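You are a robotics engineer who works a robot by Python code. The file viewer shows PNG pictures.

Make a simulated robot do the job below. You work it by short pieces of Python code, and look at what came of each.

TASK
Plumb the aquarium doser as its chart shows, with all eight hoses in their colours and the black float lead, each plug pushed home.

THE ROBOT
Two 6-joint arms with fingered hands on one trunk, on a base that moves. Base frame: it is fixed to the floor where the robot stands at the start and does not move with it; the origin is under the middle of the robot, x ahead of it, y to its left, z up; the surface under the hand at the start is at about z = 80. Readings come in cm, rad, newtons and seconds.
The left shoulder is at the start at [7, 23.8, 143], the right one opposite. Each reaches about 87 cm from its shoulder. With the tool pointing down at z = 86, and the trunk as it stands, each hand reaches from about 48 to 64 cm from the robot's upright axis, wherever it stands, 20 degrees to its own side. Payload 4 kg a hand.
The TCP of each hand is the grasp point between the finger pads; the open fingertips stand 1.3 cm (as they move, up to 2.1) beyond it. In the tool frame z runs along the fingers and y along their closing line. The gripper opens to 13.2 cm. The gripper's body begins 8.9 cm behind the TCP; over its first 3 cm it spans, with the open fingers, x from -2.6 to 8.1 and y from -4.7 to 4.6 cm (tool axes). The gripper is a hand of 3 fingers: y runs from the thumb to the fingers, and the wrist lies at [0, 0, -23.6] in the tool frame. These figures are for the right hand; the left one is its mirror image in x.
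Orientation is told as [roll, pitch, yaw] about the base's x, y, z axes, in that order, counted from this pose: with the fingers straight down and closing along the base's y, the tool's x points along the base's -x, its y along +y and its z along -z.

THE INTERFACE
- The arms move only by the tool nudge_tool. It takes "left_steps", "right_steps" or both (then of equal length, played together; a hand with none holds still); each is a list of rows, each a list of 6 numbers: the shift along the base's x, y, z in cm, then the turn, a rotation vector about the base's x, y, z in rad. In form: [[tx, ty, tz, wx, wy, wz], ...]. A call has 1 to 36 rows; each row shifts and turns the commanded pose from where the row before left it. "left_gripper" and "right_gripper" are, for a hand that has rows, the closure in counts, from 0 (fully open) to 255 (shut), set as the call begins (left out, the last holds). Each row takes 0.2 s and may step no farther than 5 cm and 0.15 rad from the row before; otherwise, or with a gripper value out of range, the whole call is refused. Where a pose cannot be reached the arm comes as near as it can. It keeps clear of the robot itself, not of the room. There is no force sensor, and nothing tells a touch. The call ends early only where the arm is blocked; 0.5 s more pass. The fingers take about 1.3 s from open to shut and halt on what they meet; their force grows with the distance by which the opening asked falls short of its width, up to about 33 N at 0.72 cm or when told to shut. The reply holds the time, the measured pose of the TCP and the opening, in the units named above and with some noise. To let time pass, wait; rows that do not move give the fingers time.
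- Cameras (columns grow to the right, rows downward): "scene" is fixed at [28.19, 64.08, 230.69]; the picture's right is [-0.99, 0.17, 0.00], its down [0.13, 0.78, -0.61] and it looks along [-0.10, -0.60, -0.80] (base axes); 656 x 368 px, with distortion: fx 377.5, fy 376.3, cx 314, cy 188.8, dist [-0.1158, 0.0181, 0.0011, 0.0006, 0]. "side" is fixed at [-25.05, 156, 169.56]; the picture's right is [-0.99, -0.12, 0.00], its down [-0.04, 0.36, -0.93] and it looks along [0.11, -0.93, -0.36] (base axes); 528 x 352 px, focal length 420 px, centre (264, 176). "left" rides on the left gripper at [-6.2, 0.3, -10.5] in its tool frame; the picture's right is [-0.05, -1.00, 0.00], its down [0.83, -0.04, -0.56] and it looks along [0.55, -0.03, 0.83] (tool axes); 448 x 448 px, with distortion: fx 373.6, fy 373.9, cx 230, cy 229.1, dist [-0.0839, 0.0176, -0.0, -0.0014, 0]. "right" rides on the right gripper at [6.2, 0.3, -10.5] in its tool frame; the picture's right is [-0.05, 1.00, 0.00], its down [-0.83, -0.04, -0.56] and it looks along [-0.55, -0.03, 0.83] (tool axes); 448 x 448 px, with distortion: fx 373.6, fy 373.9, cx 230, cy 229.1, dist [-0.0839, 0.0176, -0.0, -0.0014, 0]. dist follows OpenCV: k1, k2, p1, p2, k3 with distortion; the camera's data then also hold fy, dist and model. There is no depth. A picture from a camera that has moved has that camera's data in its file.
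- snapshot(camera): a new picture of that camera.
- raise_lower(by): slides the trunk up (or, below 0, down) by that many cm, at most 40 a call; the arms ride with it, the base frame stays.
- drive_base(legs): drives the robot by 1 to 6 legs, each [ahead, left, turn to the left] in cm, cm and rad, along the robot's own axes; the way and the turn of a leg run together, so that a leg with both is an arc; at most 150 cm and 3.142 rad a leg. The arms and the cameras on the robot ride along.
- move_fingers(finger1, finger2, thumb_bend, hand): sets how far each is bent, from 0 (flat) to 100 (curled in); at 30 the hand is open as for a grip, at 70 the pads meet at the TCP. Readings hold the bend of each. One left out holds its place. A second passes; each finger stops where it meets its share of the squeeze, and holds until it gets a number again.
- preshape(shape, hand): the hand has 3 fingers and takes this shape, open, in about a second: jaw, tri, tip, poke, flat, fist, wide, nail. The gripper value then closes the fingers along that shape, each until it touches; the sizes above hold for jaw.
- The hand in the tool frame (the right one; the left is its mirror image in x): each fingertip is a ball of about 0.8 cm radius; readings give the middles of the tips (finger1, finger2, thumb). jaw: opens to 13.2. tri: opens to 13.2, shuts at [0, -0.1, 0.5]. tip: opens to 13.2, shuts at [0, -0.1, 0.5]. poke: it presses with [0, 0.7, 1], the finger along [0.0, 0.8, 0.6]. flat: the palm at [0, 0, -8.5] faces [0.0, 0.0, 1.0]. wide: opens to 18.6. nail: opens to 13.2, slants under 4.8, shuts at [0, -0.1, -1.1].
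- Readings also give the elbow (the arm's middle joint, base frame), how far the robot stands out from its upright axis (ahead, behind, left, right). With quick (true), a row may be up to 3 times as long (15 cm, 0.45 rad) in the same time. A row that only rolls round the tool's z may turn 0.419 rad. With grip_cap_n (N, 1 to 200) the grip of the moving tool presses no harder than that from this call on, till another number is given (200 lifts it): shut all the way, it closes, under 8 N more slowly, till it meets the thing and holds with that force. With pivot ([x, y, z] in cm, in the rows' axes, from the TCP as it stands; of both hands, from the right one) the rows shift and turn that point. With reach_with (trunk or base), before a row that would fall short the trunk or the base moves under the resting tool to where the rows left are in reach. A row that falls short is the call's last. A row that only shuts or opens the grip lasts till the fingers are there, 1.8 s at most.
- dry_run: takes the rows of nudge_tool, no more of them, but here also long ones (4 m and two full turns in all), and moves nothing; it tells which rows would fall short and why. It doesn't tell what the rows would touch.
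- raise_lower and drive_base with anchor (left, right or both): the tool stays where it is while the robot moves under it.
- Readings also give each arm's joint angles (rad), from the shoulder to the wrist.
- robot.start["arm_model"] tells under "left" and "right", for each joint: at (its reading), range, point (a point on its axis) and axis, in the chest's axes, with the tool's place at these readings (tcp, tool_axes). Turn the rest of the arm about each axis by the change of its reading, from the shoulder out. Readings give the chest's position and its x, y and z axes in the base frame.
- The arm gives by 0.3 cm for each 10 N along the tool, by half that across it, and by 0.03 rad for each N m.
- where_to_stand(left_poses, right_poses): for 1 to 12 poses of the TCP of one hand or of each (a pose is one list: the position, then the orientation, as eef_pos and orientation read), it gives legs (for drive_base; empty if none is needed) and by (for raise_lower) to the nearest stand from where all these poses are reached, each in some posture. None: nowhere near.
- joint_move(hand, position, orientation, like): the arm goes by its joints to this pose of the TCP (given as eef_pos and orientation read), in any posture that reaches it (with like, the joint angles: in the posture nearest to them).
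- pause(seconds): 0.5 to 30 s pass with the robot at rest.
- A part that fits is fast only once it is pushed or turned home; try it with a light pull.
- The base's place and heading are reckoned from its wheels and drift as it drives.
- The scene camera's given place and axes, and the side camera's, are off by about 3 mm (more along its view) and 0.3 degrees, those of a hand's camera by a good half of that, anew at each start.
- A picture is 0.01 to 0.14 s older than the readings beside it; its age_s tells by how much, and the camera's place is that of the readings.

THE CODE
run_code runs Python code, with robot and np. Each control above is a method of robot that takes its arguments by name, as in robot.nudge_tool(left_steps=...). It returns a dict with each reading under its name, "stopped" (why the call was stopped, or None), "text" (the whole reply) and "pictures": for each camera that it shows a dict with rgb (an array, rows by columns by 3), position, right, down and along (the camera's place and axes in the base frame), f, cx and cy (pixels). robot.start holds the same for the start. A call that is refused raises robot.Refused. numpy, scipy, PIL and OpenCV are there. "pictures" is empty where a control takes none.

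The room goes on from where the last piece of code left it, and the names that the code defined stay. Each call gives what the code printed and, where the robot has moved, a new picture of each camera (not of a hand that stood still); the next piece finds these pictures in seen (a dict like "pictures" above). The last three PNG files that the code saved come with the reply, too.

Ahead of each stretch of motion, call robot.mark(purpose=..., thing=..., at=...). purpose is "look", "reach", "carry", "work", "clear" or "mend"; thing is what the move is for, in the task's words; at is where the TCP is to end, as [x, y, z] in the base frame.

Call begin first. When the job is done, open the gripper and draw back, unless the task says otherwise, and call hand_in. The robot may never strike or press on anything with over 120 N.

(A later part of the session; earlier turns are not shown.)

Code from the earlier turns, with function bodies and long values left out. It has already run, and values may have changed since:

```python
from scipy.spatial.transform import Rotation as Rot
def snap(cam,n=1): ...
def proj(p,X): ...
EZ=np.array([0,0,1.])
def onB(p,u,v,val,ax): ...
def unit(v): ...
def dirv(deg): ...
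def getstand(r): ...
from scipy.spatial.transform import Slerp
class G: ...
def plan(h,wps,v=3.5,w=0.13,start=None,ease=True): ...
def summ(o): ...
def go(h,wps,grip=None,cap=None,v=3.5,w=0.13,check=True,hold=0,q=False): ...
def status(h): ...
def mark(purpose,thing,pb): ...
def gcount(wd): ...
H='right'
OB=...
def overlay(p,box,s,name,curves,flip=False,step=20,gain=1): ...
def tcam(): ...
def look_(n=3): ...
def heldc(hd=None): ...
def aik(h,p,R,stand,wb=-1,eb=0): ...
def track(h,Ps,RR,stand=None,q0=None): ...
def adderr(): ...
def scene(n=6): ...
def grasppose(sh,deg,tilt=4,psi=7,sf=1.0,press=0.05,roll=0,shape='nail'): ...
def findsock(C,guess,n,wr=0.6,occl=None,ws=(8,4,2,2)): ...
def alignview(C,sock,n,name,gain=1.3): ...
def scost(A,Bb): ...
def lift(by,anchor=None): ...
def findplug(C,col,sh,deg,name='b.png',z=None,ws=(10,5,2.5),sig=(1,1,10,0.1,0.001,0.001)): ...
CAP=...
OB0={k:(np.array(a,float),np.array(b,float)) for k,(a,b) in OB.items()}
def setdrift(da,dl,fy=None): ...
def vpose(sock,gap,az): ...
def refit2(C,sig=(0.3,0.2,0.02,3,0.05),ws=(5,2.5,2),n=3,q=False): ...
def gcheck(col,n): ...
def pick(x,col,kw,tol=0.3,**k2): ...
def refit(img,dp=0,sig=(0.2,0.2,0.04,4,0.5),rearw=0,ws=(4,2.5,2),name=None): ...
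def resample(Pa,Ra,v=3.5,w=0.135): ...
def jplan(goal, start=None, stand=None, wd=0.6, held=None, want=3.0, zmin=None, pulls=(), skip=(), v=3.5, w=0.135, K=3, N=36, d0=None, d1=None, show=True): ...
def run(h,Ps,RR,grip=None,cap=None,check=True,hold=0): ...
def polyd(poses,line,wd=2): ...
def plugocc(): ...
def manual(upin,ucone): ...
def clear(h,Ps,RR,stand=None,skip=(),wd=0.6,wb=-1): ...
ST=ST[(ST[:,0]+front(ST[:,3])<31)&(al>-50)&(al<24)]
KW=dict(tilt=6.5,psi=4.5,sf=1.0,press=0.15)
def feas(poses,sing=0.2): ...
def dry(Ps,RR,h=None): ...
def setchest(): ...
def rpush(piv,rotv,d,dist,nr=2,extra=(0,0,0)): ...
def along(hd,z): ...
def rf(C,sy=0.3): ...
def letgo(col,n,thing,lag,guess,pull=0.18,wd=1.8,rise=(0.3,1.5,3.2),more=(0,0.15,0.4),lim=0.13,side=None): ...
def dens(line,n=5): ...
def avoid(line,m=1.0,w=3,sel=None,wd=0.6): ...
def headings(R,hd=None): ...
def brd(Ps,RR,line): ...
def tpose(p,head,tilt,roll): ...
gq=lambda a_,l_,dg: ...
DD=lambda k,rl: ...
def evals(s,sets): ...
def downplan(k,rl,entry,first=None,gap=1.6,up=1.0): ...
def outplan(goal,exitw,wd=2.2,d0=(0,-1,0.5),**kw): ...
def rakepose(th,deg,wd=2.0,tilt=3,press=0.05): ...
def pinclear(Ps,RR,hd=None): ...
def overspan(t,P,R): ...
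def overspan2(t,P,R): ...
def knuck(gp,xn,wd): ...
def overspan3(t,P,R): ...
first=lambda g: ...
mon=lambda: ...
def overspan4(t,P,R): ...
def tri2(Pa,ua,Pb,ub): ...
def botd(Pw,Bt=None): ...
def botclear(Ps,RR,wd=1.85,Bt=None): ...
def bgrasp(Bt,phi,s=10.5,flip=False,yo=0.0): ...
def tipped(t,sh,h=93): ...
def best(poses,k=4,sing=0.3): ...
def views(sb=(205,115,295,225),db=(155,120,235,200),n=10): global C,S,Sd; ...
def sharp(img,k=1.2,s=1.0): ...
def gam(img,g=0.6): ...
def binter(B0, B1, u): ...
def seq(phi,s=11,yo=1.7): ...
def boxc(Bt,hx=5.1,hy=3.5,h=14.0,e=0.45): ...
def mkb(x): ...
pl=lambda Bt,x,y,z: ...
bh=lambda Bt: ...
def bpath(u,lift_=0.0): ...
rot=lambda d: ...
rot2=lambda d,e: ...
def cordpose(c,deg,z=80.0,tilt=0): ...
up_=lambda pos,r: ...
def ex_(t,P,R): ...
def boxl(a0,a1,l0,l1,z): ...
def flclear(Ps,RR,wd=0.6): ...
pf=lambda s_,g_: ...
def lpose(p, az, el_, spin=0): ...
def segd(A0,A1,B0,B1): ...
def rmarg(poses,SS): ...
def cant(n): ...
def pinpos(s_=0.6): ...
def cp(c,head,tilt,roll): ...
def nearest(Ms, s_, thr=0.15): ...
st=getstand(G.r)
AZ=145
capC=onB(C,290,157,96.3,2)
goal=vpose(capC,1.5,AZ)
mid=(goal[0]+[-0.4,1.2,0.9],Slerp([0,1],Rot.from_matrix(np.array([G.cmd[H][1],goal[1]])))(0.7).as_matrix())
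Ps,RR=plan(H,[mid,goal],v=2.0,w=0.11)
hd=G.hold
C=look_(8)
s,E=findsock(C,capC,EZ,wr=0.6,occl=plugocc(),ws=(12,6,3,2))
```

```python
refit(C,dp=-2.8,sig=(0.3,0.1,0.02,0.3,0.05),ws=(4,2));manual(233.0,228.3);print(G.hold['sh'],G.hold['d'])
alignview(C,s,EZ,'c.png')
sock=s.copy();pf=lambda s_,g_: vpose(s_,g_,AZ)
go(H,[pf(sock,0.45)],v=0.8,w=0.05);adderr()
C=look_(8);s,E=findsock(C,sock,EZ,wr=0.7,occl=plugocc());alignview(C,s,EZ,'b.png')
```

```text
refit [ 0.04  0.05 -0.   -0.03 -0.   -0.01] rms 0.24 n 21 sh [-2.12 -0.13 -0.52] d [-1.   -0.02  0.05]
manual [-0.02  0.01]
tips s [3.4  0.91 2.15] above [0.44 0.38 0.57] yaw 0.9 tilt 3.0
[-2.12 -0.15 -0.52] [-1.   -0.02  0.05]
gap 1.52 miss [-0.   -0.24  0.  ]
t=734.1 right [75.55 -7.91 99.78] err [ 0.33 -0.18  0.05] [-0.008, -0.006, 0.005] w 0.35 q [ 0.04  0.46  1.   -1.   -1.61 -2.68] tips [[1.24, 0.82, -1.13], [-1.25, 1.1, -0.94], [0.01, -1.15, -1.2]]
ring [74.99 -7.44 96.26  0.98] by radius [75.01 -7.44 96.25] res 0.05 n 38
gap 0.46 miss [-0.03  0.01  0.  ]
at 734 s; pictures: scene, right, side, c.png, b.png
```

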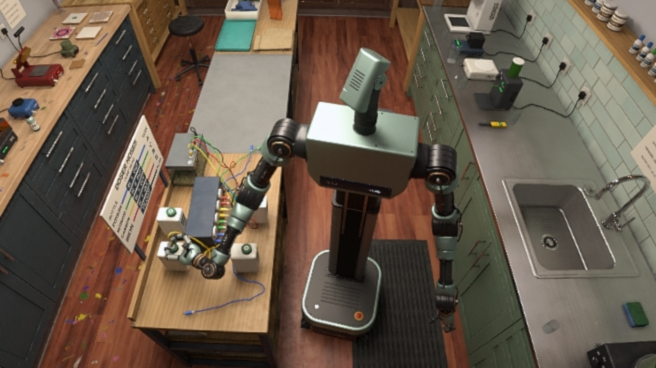

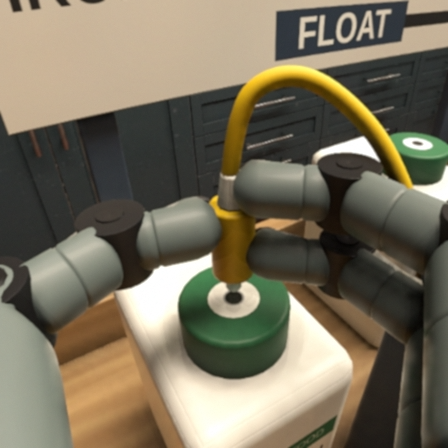

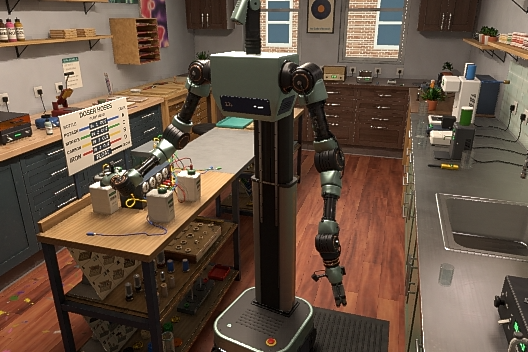

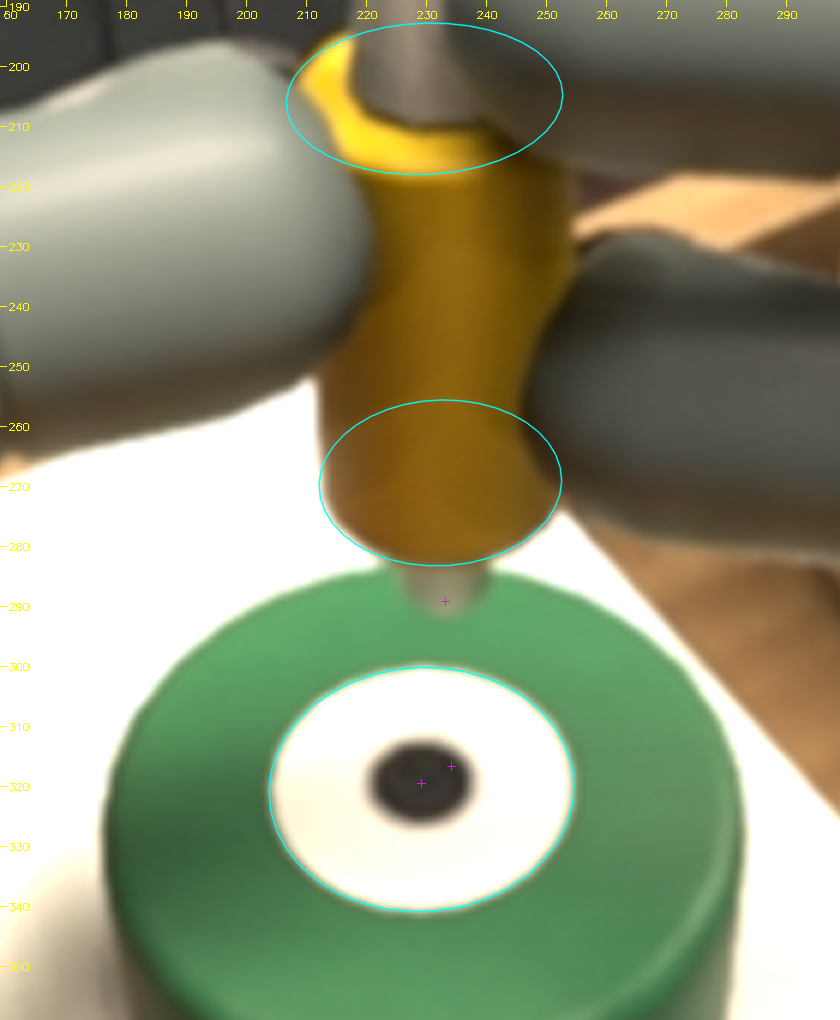

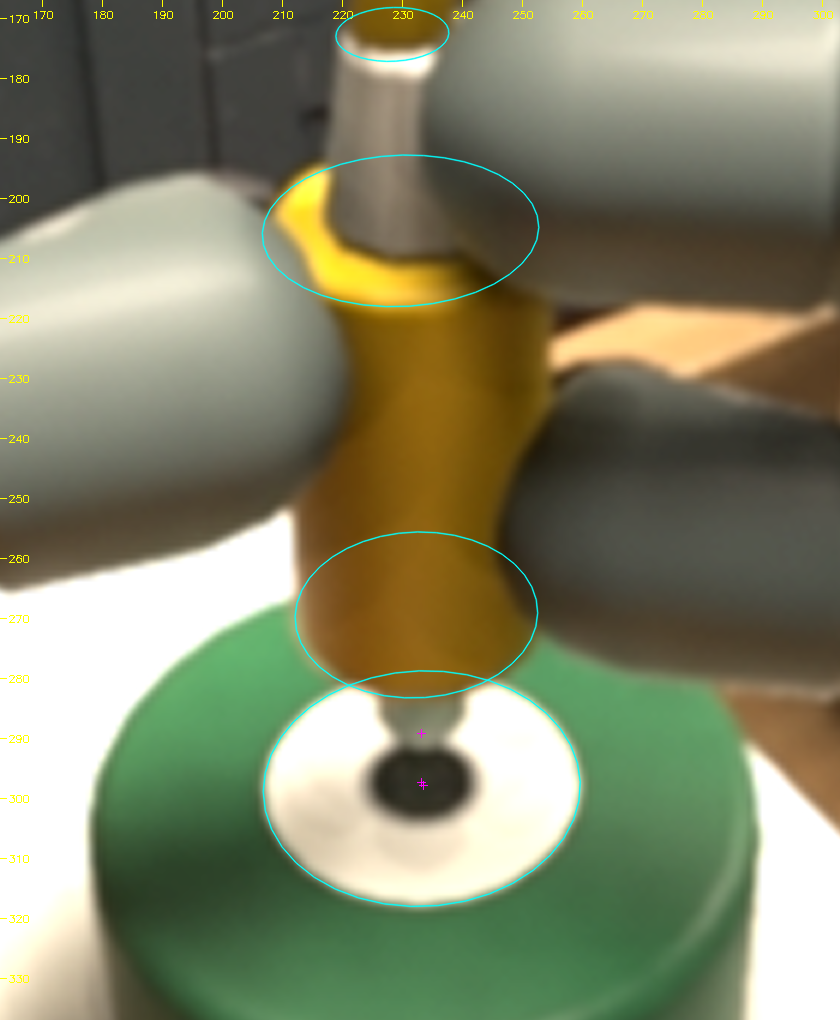

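```python
sock=s.copy();hY=dict(G.hold)
mark('work','yellow hose plug into CARBON',pf(sock,-1.0)[0])
pp=[pf(sock,g_) for g_ in (0.2,-0.05,-0.3,-0.6)];run(H,np.array([a for a,b in pp]),np.array([b for a,b in pp]));status(H)
C=look_(8);s,E=findsock(C,sock,EZ,wr=0.8,occl=plugocc());alignview(C,s,EZ,'b.png')
```

```text
t=735.2 right [75.6  -7.99 98.9 ] err [ 0.34 -0.26  0.23] [-0.007, -0.008, 0.007] w 0.35 q [ 0.07  0.45  0.94 -1.02 -1.58 -2.65] tips [[1.24, 0.82, -1.13], [-1.25, 1.1, -0.94], [0.01, -1.15, -1.2]]
ring [74.81 -7.32 96.25  0.95] by radius [75.02 -7.46 95.99] res 0.04 n 30
gap -0.39 miss [ 0.02 -0.01  0.  ]
at 735 s; pictures: scene, right, side, b.png
```

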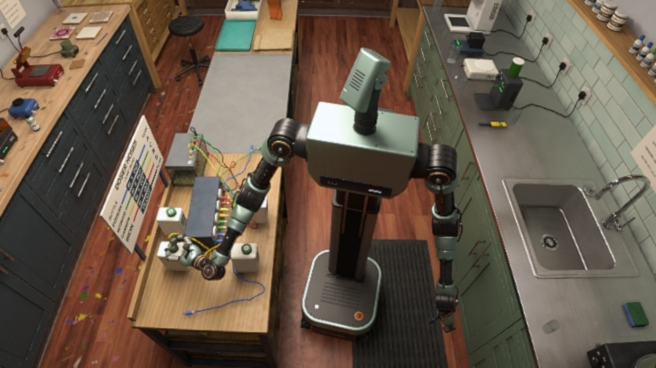

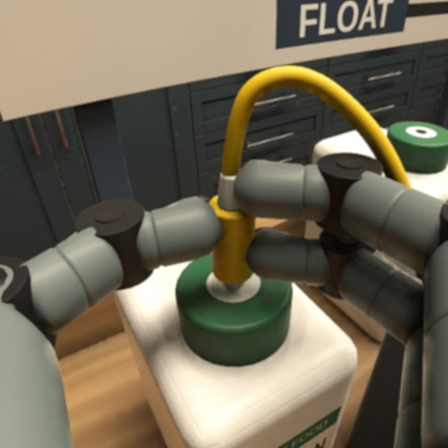

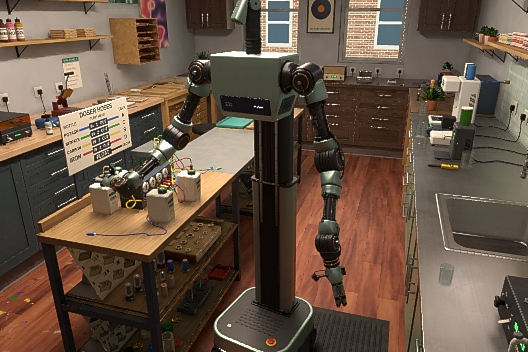

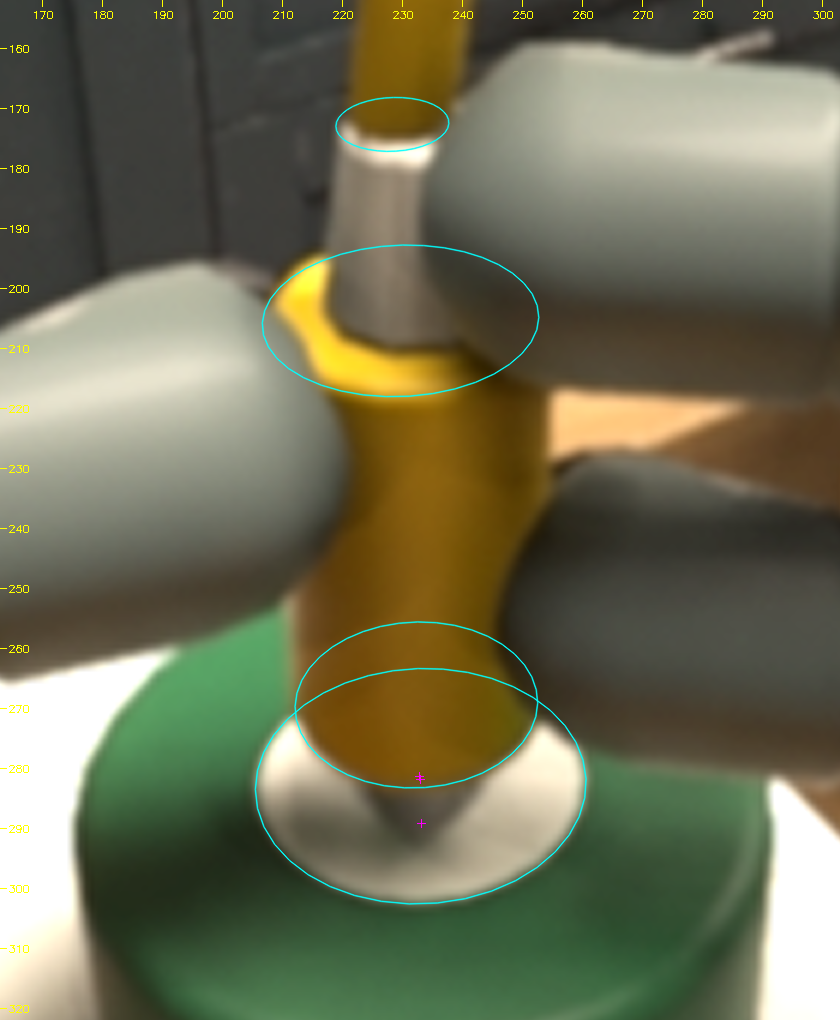

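```python
rpush(sock,[0,0,0],-EZ,0.85,nr=3)
C,x,y=gcheck('yellow',EZ);print(np.degrees(cant(EZ)),pinpos())
```

```text
t=736.2 right [75.62 -8.   98.45] err [ 0.37 -0.26  0.63] [-0.009, -0.013, 0.009] w 0.31 q [ 0.09  0.44  0.89 -1.04 -1.57 -2.62] tips [[1.24, 0.82, -1.13], [-1.25, 1.1, -0.94], [-0.01, -1.25, -1.12]]
refit2 [-0.14 -0.01 -0.   -1.56] dpitch -0.9 res 0.01 sh [-1.98 -0.16 -0.5 ]
tips s [3.29 0.81 1.96] above [0.41 0.39 0.48] yaw 2.5 tilt 3.8
ring [74.83 -7.29 95.86  0.96] gap 0.302 lat -0.018 r 0.689 yaw 1.4 rms 0.20
[-0.79  1.6   0.  ] [75.05 -7.44 95.34]
at 736 s; pictures: scene, right, side, a.png
```

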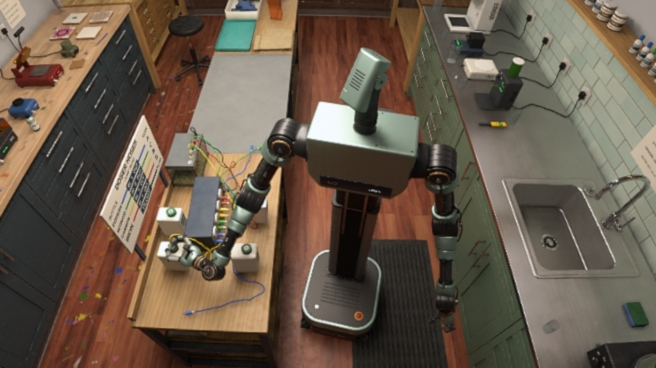

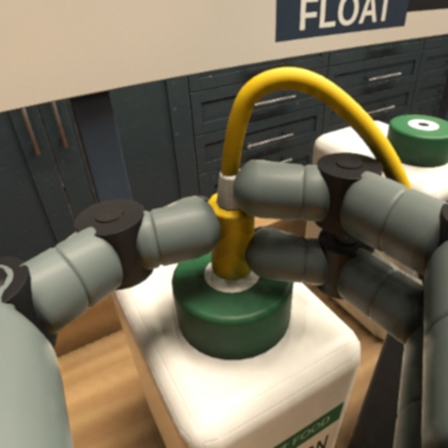

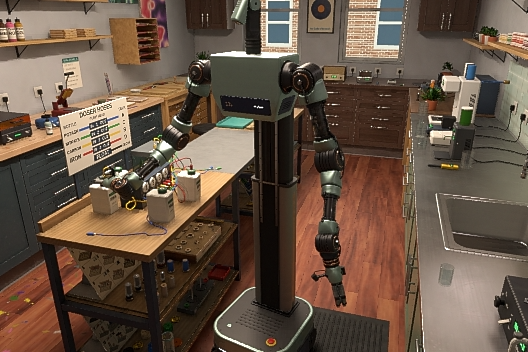

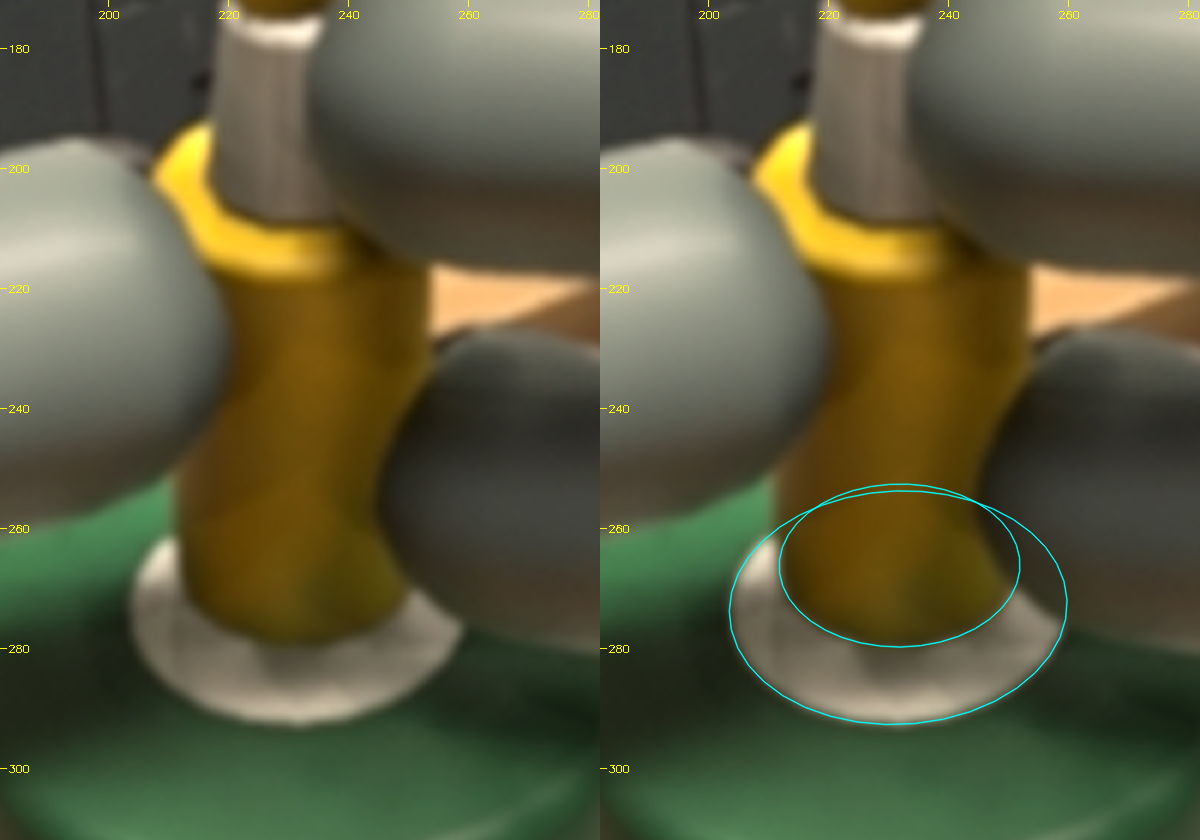

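```python
hd=dict(G.hold);hd['d']=unit(hd['d']+np.array([0,0.008,0.028]));G.hold=hd
ct=cant(EZ);print(np.degrees(ct))
rpush(pinpos(0.5),ct,-EZ,0.42,nr=2)
C,x,y=gcheck('yellow',EZ);print(np.degrees(cant(EZ)),pinpos())
```

```text
[ 0.51  2.64 -0.  ]
t=736.9 right [75.79 -8.06 98.04] err [ 0.43 -0.3   0.66] [-0.01, -0.016, 0.007] w 0.27 q [ 0.08  0.45  0.91 -0.99 -1.56 -2.66] tips [[1.24, 0.82, -1.13], [-1.25, 1.1, -0.94], [-0.01, -1.25, -1.12]]
refit2 [-0.02 -0.03 -0.   -2.27] dpitch 1.4 res 0.01 sh [-1.94 -0.19 -0.55]
tips s [3.28 0.81 1.88] above [0.36 0.35 0.44] yaw 4.3 tilt 4.0
ring [75.12 -7.49 95.49  0.99] gap -0.000 lat -0.006 r 0.687 yaw -0.1 rms 0.27
[-2.69  0.12  0.  ] [75.04 -7.37 94.97]
at 737 s; pictures: scene, right, side, a.png
```

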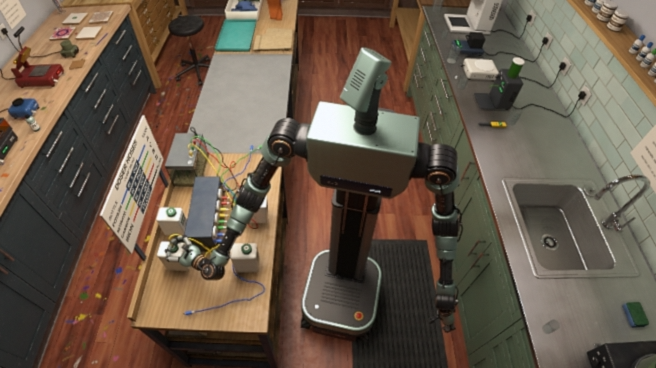

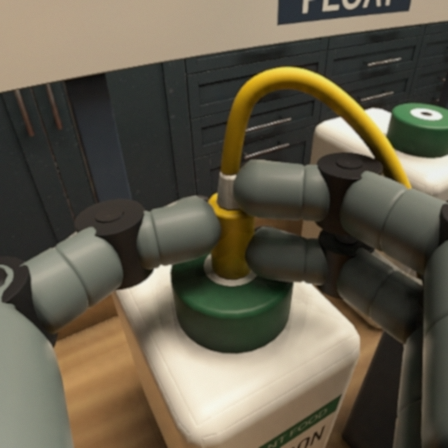

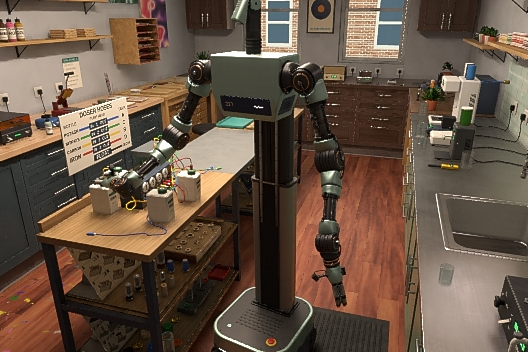

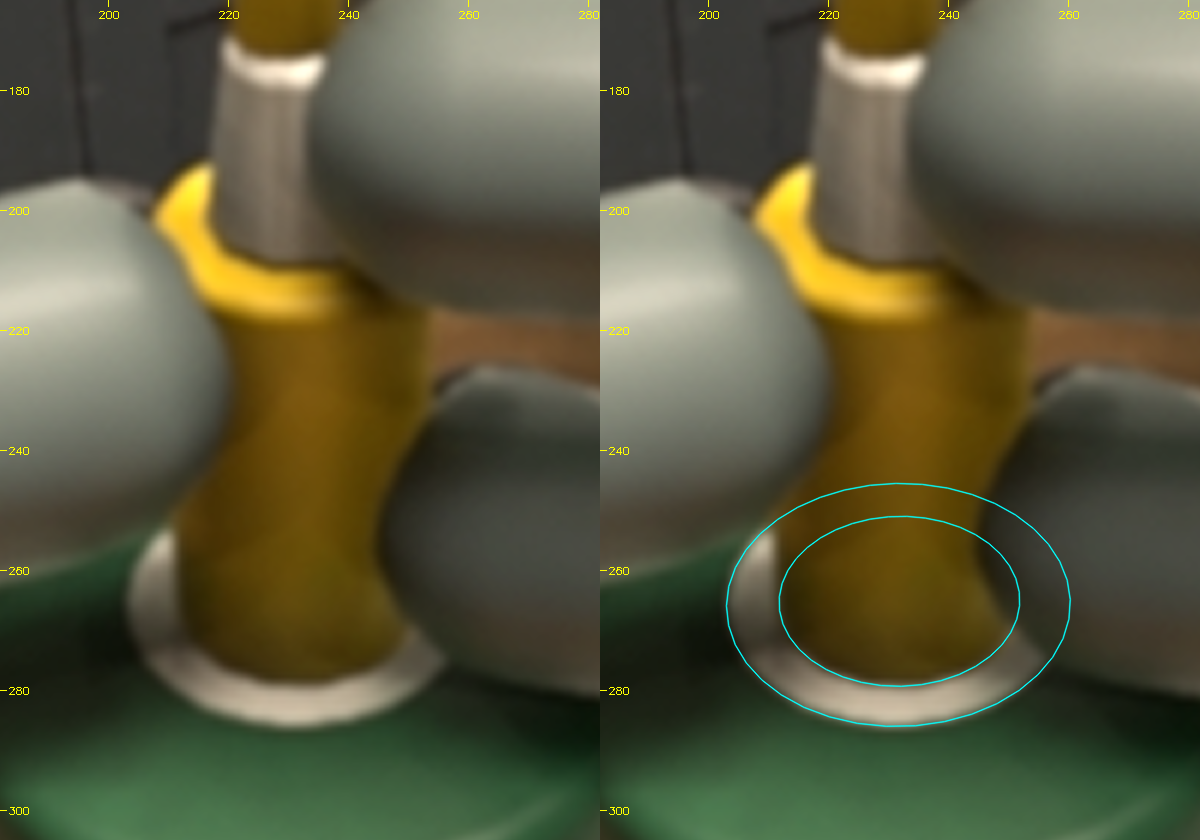

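```python
C=letgo('yellow',EZ,'yellow hose plug in CARBON',0.58,np.r_[x[:2],96.15],pull=0.15,wd=2.0,rise=(0.3,1.5,3.2),more=(0.05,0.3,0.7))
Cs=C;S=scene(10);overlay(S,np.array((140,215,270,315)),7,'b.png',[],step=10);Sd=snap('side',10);overlay(Sd,np.array((70,140,190,250)),8,'c.png',[],step=10);pass
```

```text
t=737.7 right [75.79 -8.04 98.05] err [ 0.43 -0.28 -0.06] [-0.01, -0.003, 0.005] w 0.21 q [ 0.06  0.45  0.95 -0.97 -1.57 -2.68] tips [[1.24, 0.82, -1.13], [-1.25, 1.1, -0.94], [-0.01, -1.25, -1.12]]
refit2 [ 0.03 -0.   -0.    0.31] dpitch 0.1 res 0.00 sh [-1.95 -0.19 -0.55]
tips s [3.29 0.82 1.9 ] above [0.36 0.35 0.44] yaw 4.0 tilt 3.9
ring [75.11 -7.5  96.21  0.99] gap 0.004 lat 0.007 r 0.679 yaw -0.7 rms 0.30
t=739.8 right [73.15 -6.04 99.17] err [ 0.38 -0.13  0.14] [-0.009, -0.004, 0.004] w 2.05 q [ 0.05  0.41  1.05 -1.01 -1.64 -2.74] tips [[1.21, 1.72, -1.08], [-1.19, 1.83, -1.11], [-0.01, -1.85, -1.13]]
ring [74.88 -7.59 96.15  0.99] gap 0.059 lat -0.043 r 0.679 yaw 4.4 rms 0.25
at 740 s; pictures: scene, right, side, a.png, b.png, c.png
```

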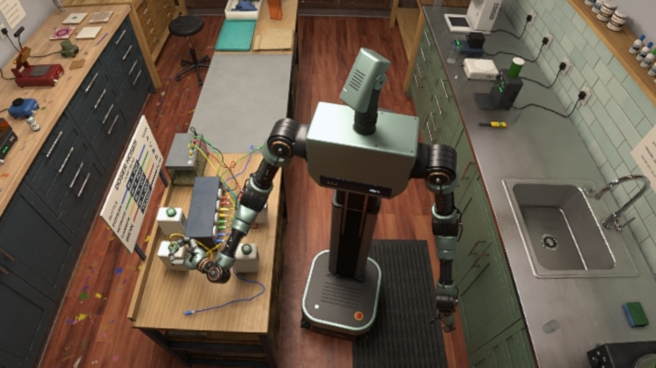

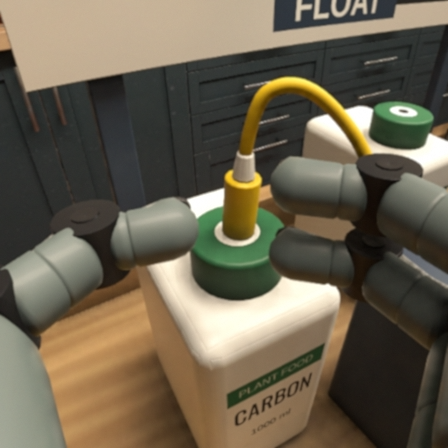

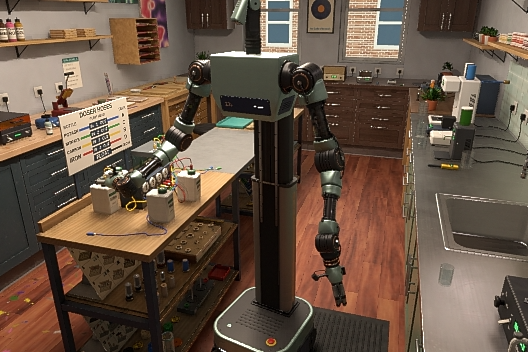

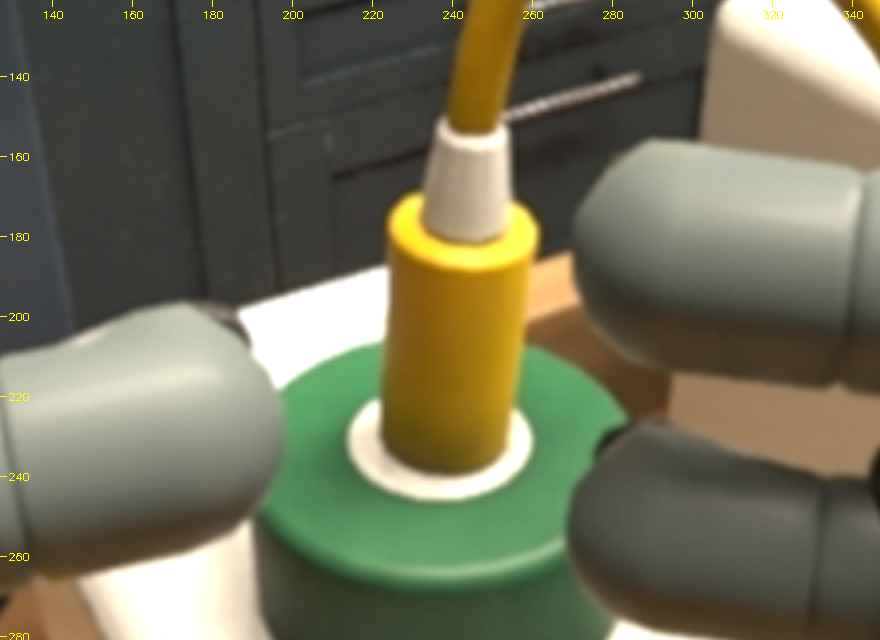

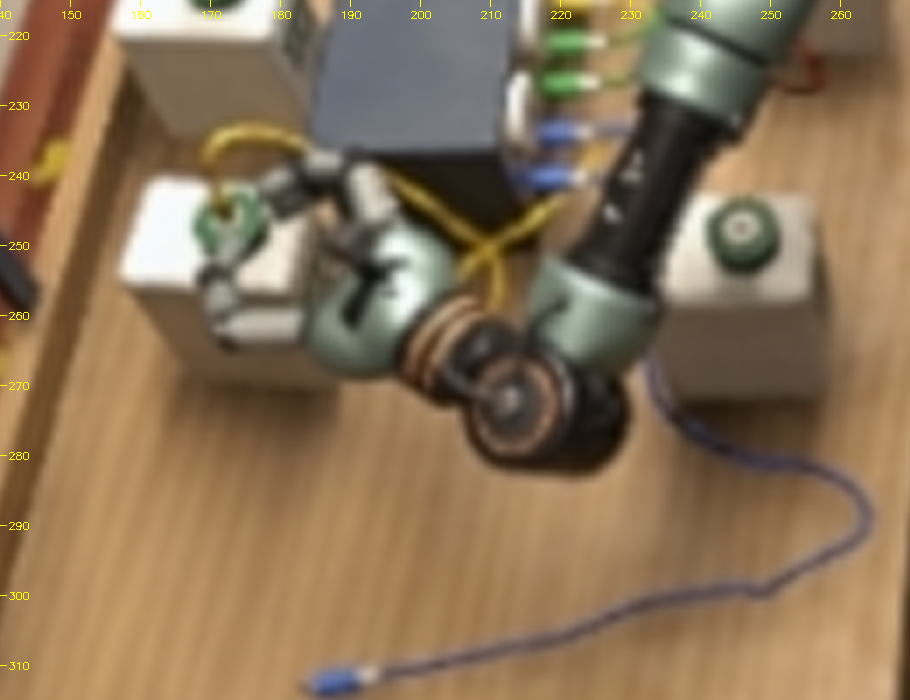

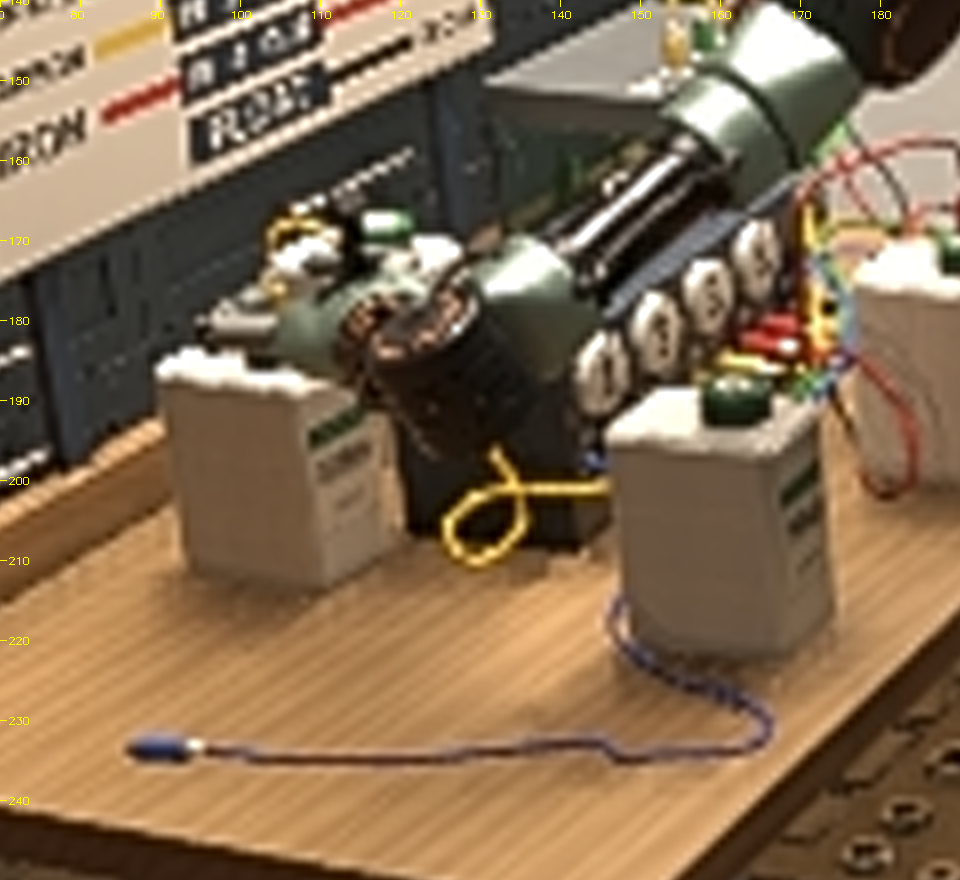

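```python
YEL1=np.array([[74.9,-7.6,96.3],[75,-7.6,100.5],[74.8,-9.5,103],[72.5,-12,100.5],[67,-11.5,92],[62.5,-9.5,86],[65,-6,82],[62,-5.5,80.5],[61,-9,84.5],[57,-14,84]])
OB0['pY']=(np.array([72,-9.5,96.]),np.array([75.2,-3.5,103.5]));setdrift(0.9,-3.0)
Fsh=np.array([70.9,15.4,80.69]);gb=grasppose(Fsh,11.4,**KW)
p0,R0=G.cmd[H];goal=(gb[0]+[-1.0,-0.3,12.3],gb[1])
w0=(p0+dirv(135)*4+[0,0,0.7],R0)
P1,R1=plan(H,[w0],v=2.2,ease=False)
P2,R2=jplan(goal,start=w0,wd=2.2,d0=(-0.5,0.85,0.1),skip=('table',),v=3.2,w=0.13)
Ps=np.vstack([P1,P2]);RR=np.concatenate([R1,R2]);Ps,RR=resample(np.vstack([p0,Ps]),np.concatenate([[R0],RR]),3.2,0.135)
print(summ(track(H,Ps,RR)),dry(Ps,RR),clear(H,Ps,RR,skip=('table',),wd=2.4));print(brd(Ps,RR,YEL1),polyd(list(zip(Ps,RR)),YEL1,2.4));print(np.round(Ps,1).tolist())
```

```text
rows 21 minmargin 0.13@6 maxstep 0.10 endq [ 0.33  0.6   1.04  0.48 -1.36 -0.84] elbowz 116 {} rot 146 of 146 
   [[70, -3, 100], [69, -2, 100], [68, 0, 100], [68, 2, 99], [68, 3, 98], [68, 5, 97], [68, 7, 96], [68, 9, 95], [68, 11, 94], [68, 13, 93], [68, 15, 92]]
rows 22 minmargin 0.13@7 maxstep 0.10 endq [ 0.33  0.6   1.04  0.48 -1.36 -0.84] elbowz 116 True {'pY': (2.5, 0, 0), 'cBL': (3.4, 0, 1)}
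[15.2 17.7 18.1 18.7 19.2 19.8 20.2 20.4 20.6 20.6 20.7 20.8 21.  21.2 21.5 21.8 22.1 22.5 23.  23.5 23.8 24. ] [ 4.7  7.1  7.7  8.4  9.2  9.9 10.6 11.2 11.7 12.1 12.4 12.7 13.  13.4 13.8 14.3 14.5 14.9 15.3 15.8 16.4 16.7]
[[71.6, -4.7, 99.3], [69.9, -3.0, 99.7], [69.6, -2.5, 99.8], [69.2, -1.9, 99.8], [68.9, -1.1, 99.7], [68.6, -0.3, 99.6], [68.3, 0.5, 99.3], [68.2, 1.4, 99.0], [68.1, 2.3, 98.5], [68.0, 3.3, 98.0], [68.0, 4.2, 97.4], [67.9, 5.1, 96.9], [67.8, 6.0, 96.4], [67.8, 7.0, 95.9], [67.7, 8.0, 95.5], [67.7, 9.0, 94.9], [67.7, 10.1, 94.4], [67.7, 11.2, 93.8], [67.8, 12.3, 93.2], [67.8, 13.3, 92.6], [67.8, 14.4, 92.2], [67.7, 14.8, 92.1]]
at 740 s; pictures: scene, side
```

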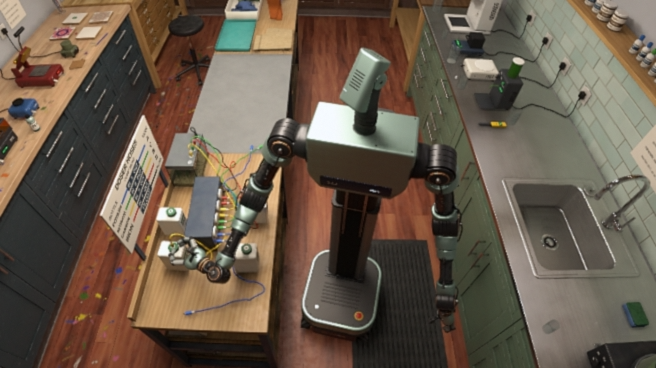

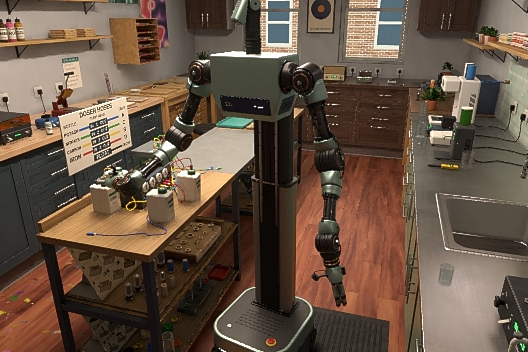

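```python
mark('reach','blue hose plug for POTASH',gb[0])
run(H,Ps,RR,grip=gcount(2.4));status(H)
lift(-9.3);print(setchest());st=getstand(G.r);G.errs=[];adderr()
C=look_(4);xb=findplug(C,'blue',Fsh,11.4)
S=scene(10);overlay(S,np.array((140,215,270,325)),7,'a.png',[],step=10);pass
```

```text
t=745.2 right [67.91 14.52 92.12] err [ 0.18 -0.3   0.06] [-0.01, 0.006, 0.001] w 2.23 q [ 0.33  0.61  1.03  0.49 -1.37 -0.85] tips [[1.25, 1.86, -1.03], [-1.13, 1.99, -1.14], [-0.02, -2.03, -1.19]]
t=746.9 right [67.88 14.45 82.97] err [ 0.16 -0.38  0.21] [-0.009, 0.004, 0.001] w 2.23 q [ 0.33  0.61  1.02  0.49 -1.37 -0.85] tips [[1.25, 1.86, -1.03], [-1.13, 1.99, -1.14], [-0.02, -2.03, -1.19]]
[  0.02 -16.65 137.42   1.29]
[  0.23  -1.82 137.49]
plug [70.82 15.04 10.26  0.7   2.64 80.69] rms 0.25 38
at 747 s; pictures: scene, right, left, side, b.png, a.png
```

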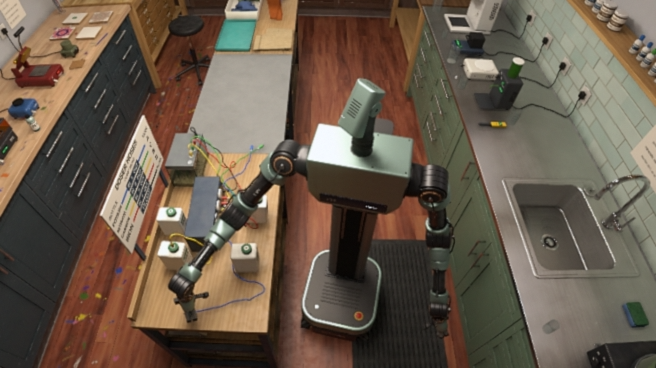

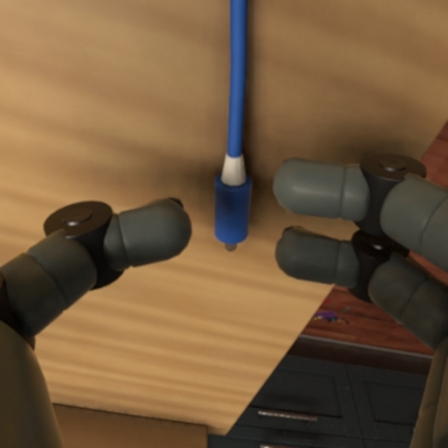

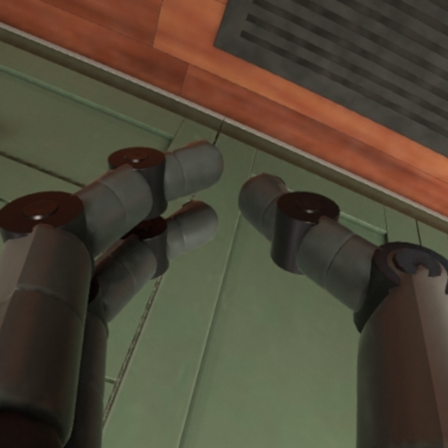

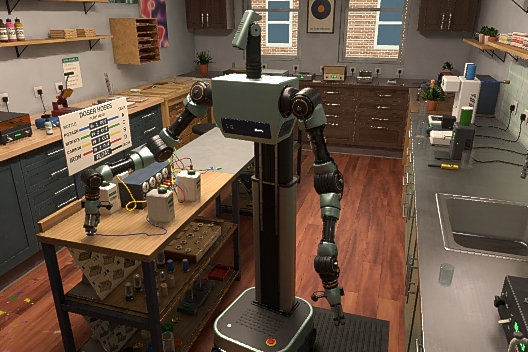

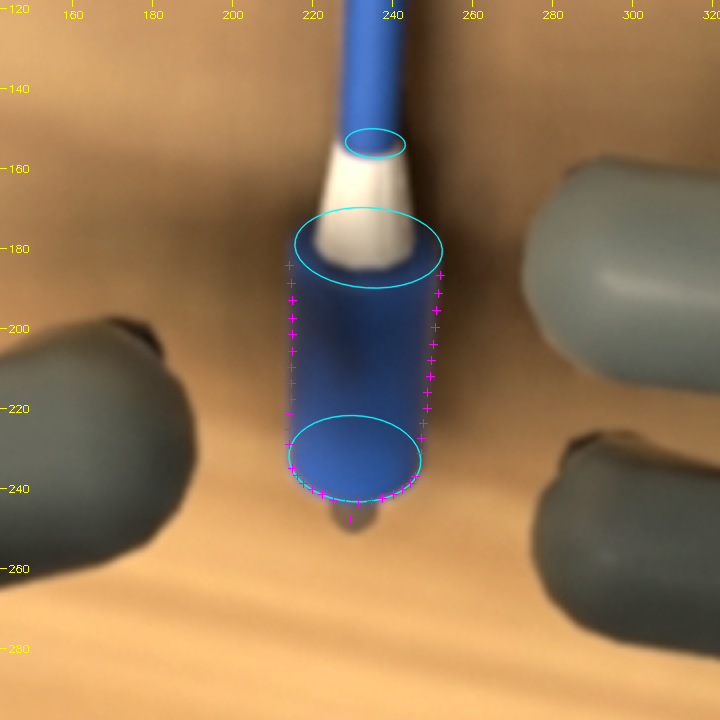

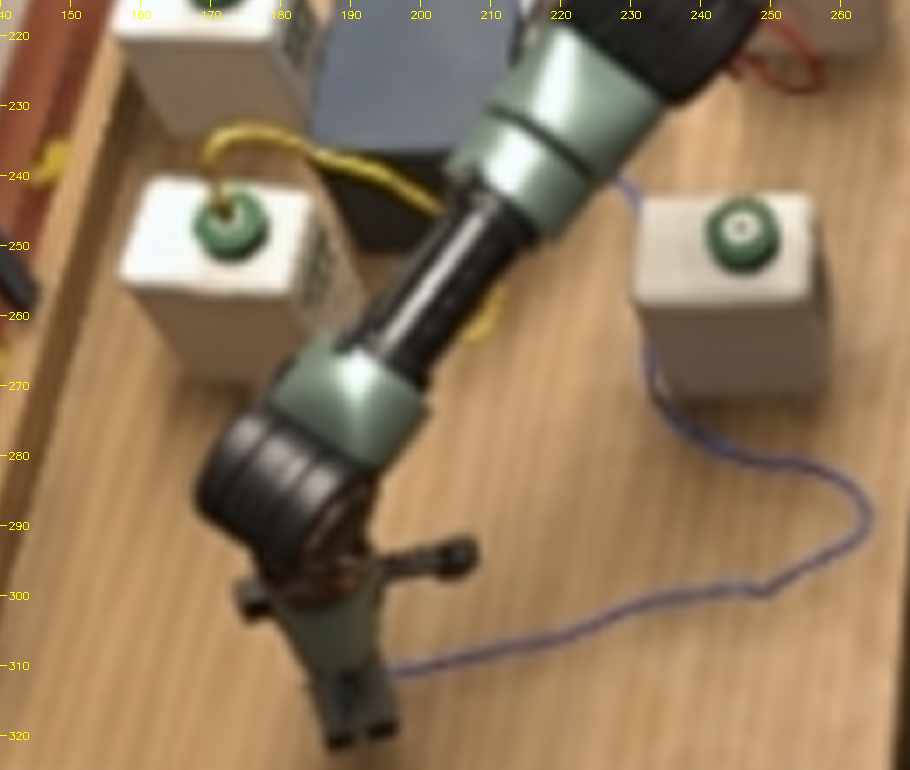

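```python
adderr();G.off[2]=0.08
ok=pick(xb,'blue',KW);print(ok)
```

```text
t=748.2 right [68.95 14.78 79.81] err [ 0.27 -0.23  0.05] [-0.01, 0.007, 0.006] w 2.24 q [ 0.43  0.57  0.81  0.44 -1.25 -0.92] tips [[1.25, 1.9, -1.11], [-1.13, 1.99, -1.14], [-0.02, -2.03, -1.19]]
plug [70.72 14.84 11.18  0.73  2.64 80.69] rms 0.35 38
z 79.81 target 79.8395094530806
t=749.4 right [68.91 14.79 79.78] err [ 0.23 -0.23  0.02] [-0.01, 0.007, 0.004] w 0.7 q [ 0.43  0.57  0.81  0.44 -1.25 -0.92] tips [[1.17, 0.97, -1.1], [-1.2, 1.23, -1.07], [-0.01, -1.4, -1.17]]
t=751.3 right [68.72 14.75 83.01] err [ 0.04 -0.26  0.25] [-0.01, 0.007, 0.004] w 0.52 q [ 0.38  0.61  0.96  0.48 -1.35 -0.87] tips [[1.16, 0.92, -1.16], [-1.19, 1.09, -1.05], [0.04, -1.22, -1.19]]
pick z 79.80975472654029
hold [ 0.14  0.18 -0.    1.42 -0.02] rms 0.25 n 22 sh [-2.11 -0.12 -0.64] d [-0.99 -0.04  0.11]
tips s [3.34 1.   2.15] above [0.14 0.3  0.3 ] yaw 2.2 tilt 6.5
True
at 751 s; pictures: scene, right, side, a.png
```

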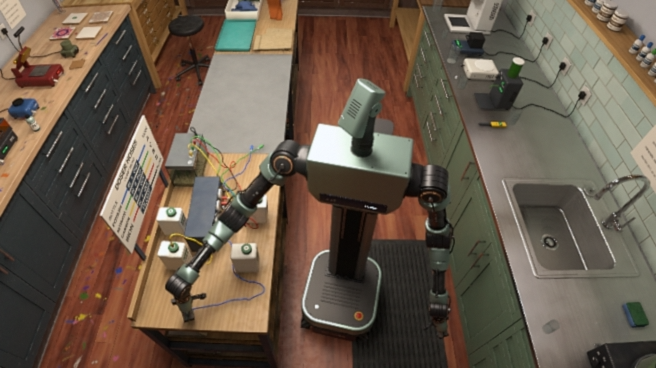

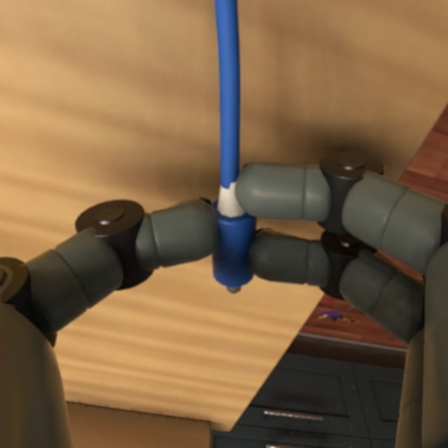

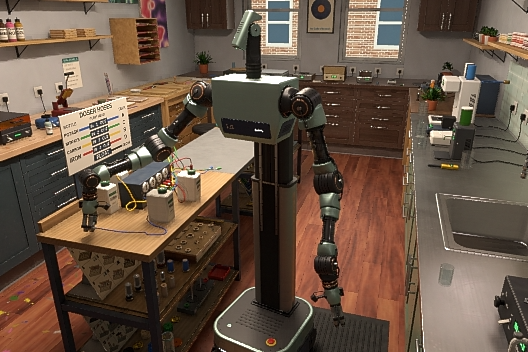

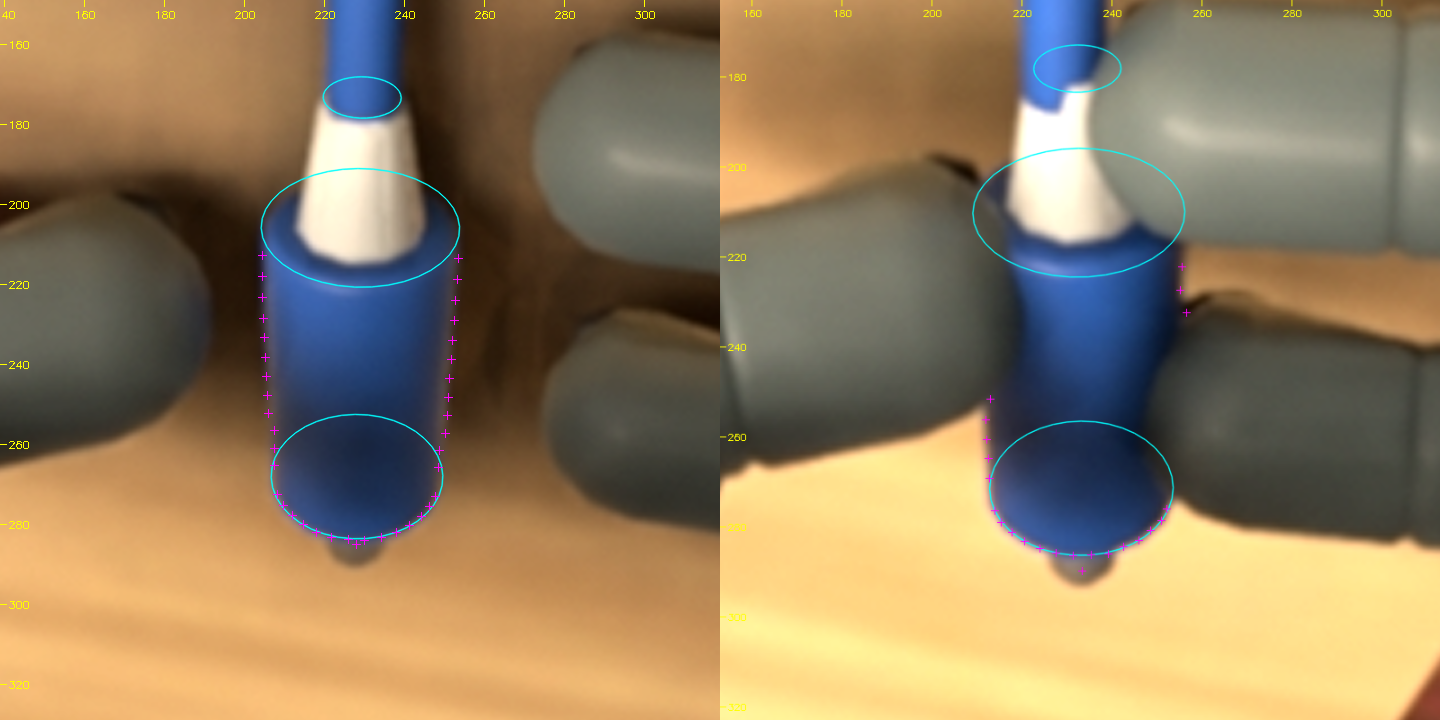

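```python
C=look_(6);refit2(C);G.hold=along(G.hold,-0.5);rf(C);manual(233.2,229.3);rf(C)
overlay(C,np.array([190,150,280,300]),6,'a.png',heldc()+[proj(tcam(),G.hold['sh']+G.hold['d']*(G.hold['pin']-0.15)),proj(tcam(),G.hold['sh']-G.hold['d']*3.75)],gain=1.2,step=10)
capP=CAP['POTASH']+G.dr+[0,0.3,0];OB0['pI2']=OB0['pI'];setdrift(0.9,-3.0)
for az in (180,195,210,225):
    M=feas([vpose(capP,-1,az),vpose(capP,4,az),(vpose(capP,1,az)[0]+dirv(az)*6,vpose(capP,1,az)[1])]);c=scost(st,ST)[0]
    for j in np.argsort(c+300*np.clip(0.22-M,0,1))[:3]: print(az,ST[j].round(2).tolist(),round(M[j],2),round(c[j]),np.round(aik(H,*vpose(capP,0,az),ST[j],-1)[0],2).tolist(),clear(H,[vpose(capP,-1,az)[0]],[vpose(capP,-1,az)[1]],ST[j],skip=('table','cFL','FL')))
del OB0['pI2'];del OB['pI2']
```

```text
refit2 [-0.01 -0.01 -0.   -0.37] dpitch 0.9 res 0.02 sh [-2.1  -0.13 -0.67]
tips s [3.34 1.   2.13] above [0.17 0.29 0.31] yaw 2.5 tilt 5.6
refit2 [-0.01 -0.   -0.   -0.03] dpitch 1.0 res 0.02 sh [-2.23 -0.13 -0.53]
tips s [3.48 1.13 2.27] above [0.36 0.44 0.48] yaw 2.6 tilt 4.5
manual [-0.01  0.02]
tips s [3.45 1.1  2.29] above [0.36 0.44 0.48] yaw 1.2 tilt 4.6
refit2 [-0.01  0.03  0.   -0.44] dpitch -0.2 res 0.00 sh [-2.23 -0.12 -0.52]
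tips s [3.45 1.11 2.28] above [0.36 0.44 0.48] yaw 1.6 tilt 4.7
180 [-14.0, 11.0, 139.0, 0.7] 0.21 56 [-0.8, 0.5, 1.98, -1.43, -0.95, -2.7] {}
180 [-14.0, 14.0, 139.0, 0.6] 0.22 61 [-0.75, 0.52, 1.95, -1.44, -0.85, -2.7] {}
180 [-14.0, 8.0, 139.0, 0.8] 0.19 51 [-0.85, 0.48, 2.0, -1.41, -1.05, -2.69] {}
195 [-14.0, 8.0, 139.0, 0.6] 0.24 57 [-0.73, 0.53, 1.94, -1.62, -0.62, -2.58] {}
195 [-14.0, -4.0, 139.0, 0.9] 0.16 41 [-0.79, 0.39, 2.0, -1.53, -0.85, -2.73] {}
195 [-14.0, 5.0, 139.0, 0.7] 0.2 52 [-0.79, 0.52, 1.97, -1.58, -0.72, -2.61] {}
210 [-14.0, -13.0, 139.0, 1.0] 0.22 34 [-0.77, 0.45, 1.98, -1.58, -0.72, -2.67] {}
210 [-14.0, -16.0, 139.0, 1.1] 0.2 31 [-0.8, 0.46, 1.99, -1.52, -0.82, -2.68] {}
210 [-14.0, -19.0, 139.0, 1.2] 0.19 30 [-0.82, 0.48, 1.99, -1.47, -0.93, -2.68] {}
225 [-12.0, -22.0, 139.0, 1.1] 0.22 31 [-0.74, 0.49, 1.96, -1.67, -0.59, -2.57] {'pI': (3.0, 0, 26), 'pI2': (3.0, 0, 26)}
225 [-10.0, -19.0, 139.0, 1.0] 0.22 31 [-0.74, 0.4, 1.98, -1.84, -0.47, -2.52] {'pI': (3.0, 0, 26), 'pI2': (3.0, 0, 26)}
225 [-14.0, -22.0, 139.0, 1.1] 0.24 32 [-0.73, 0.55, 1.93, -1.63, -0.6, -2.55] {'pI': (3.0, 0, 26), 'pI2': (3.0, 0, 26)}
at 751 s; pictures: a.png
```

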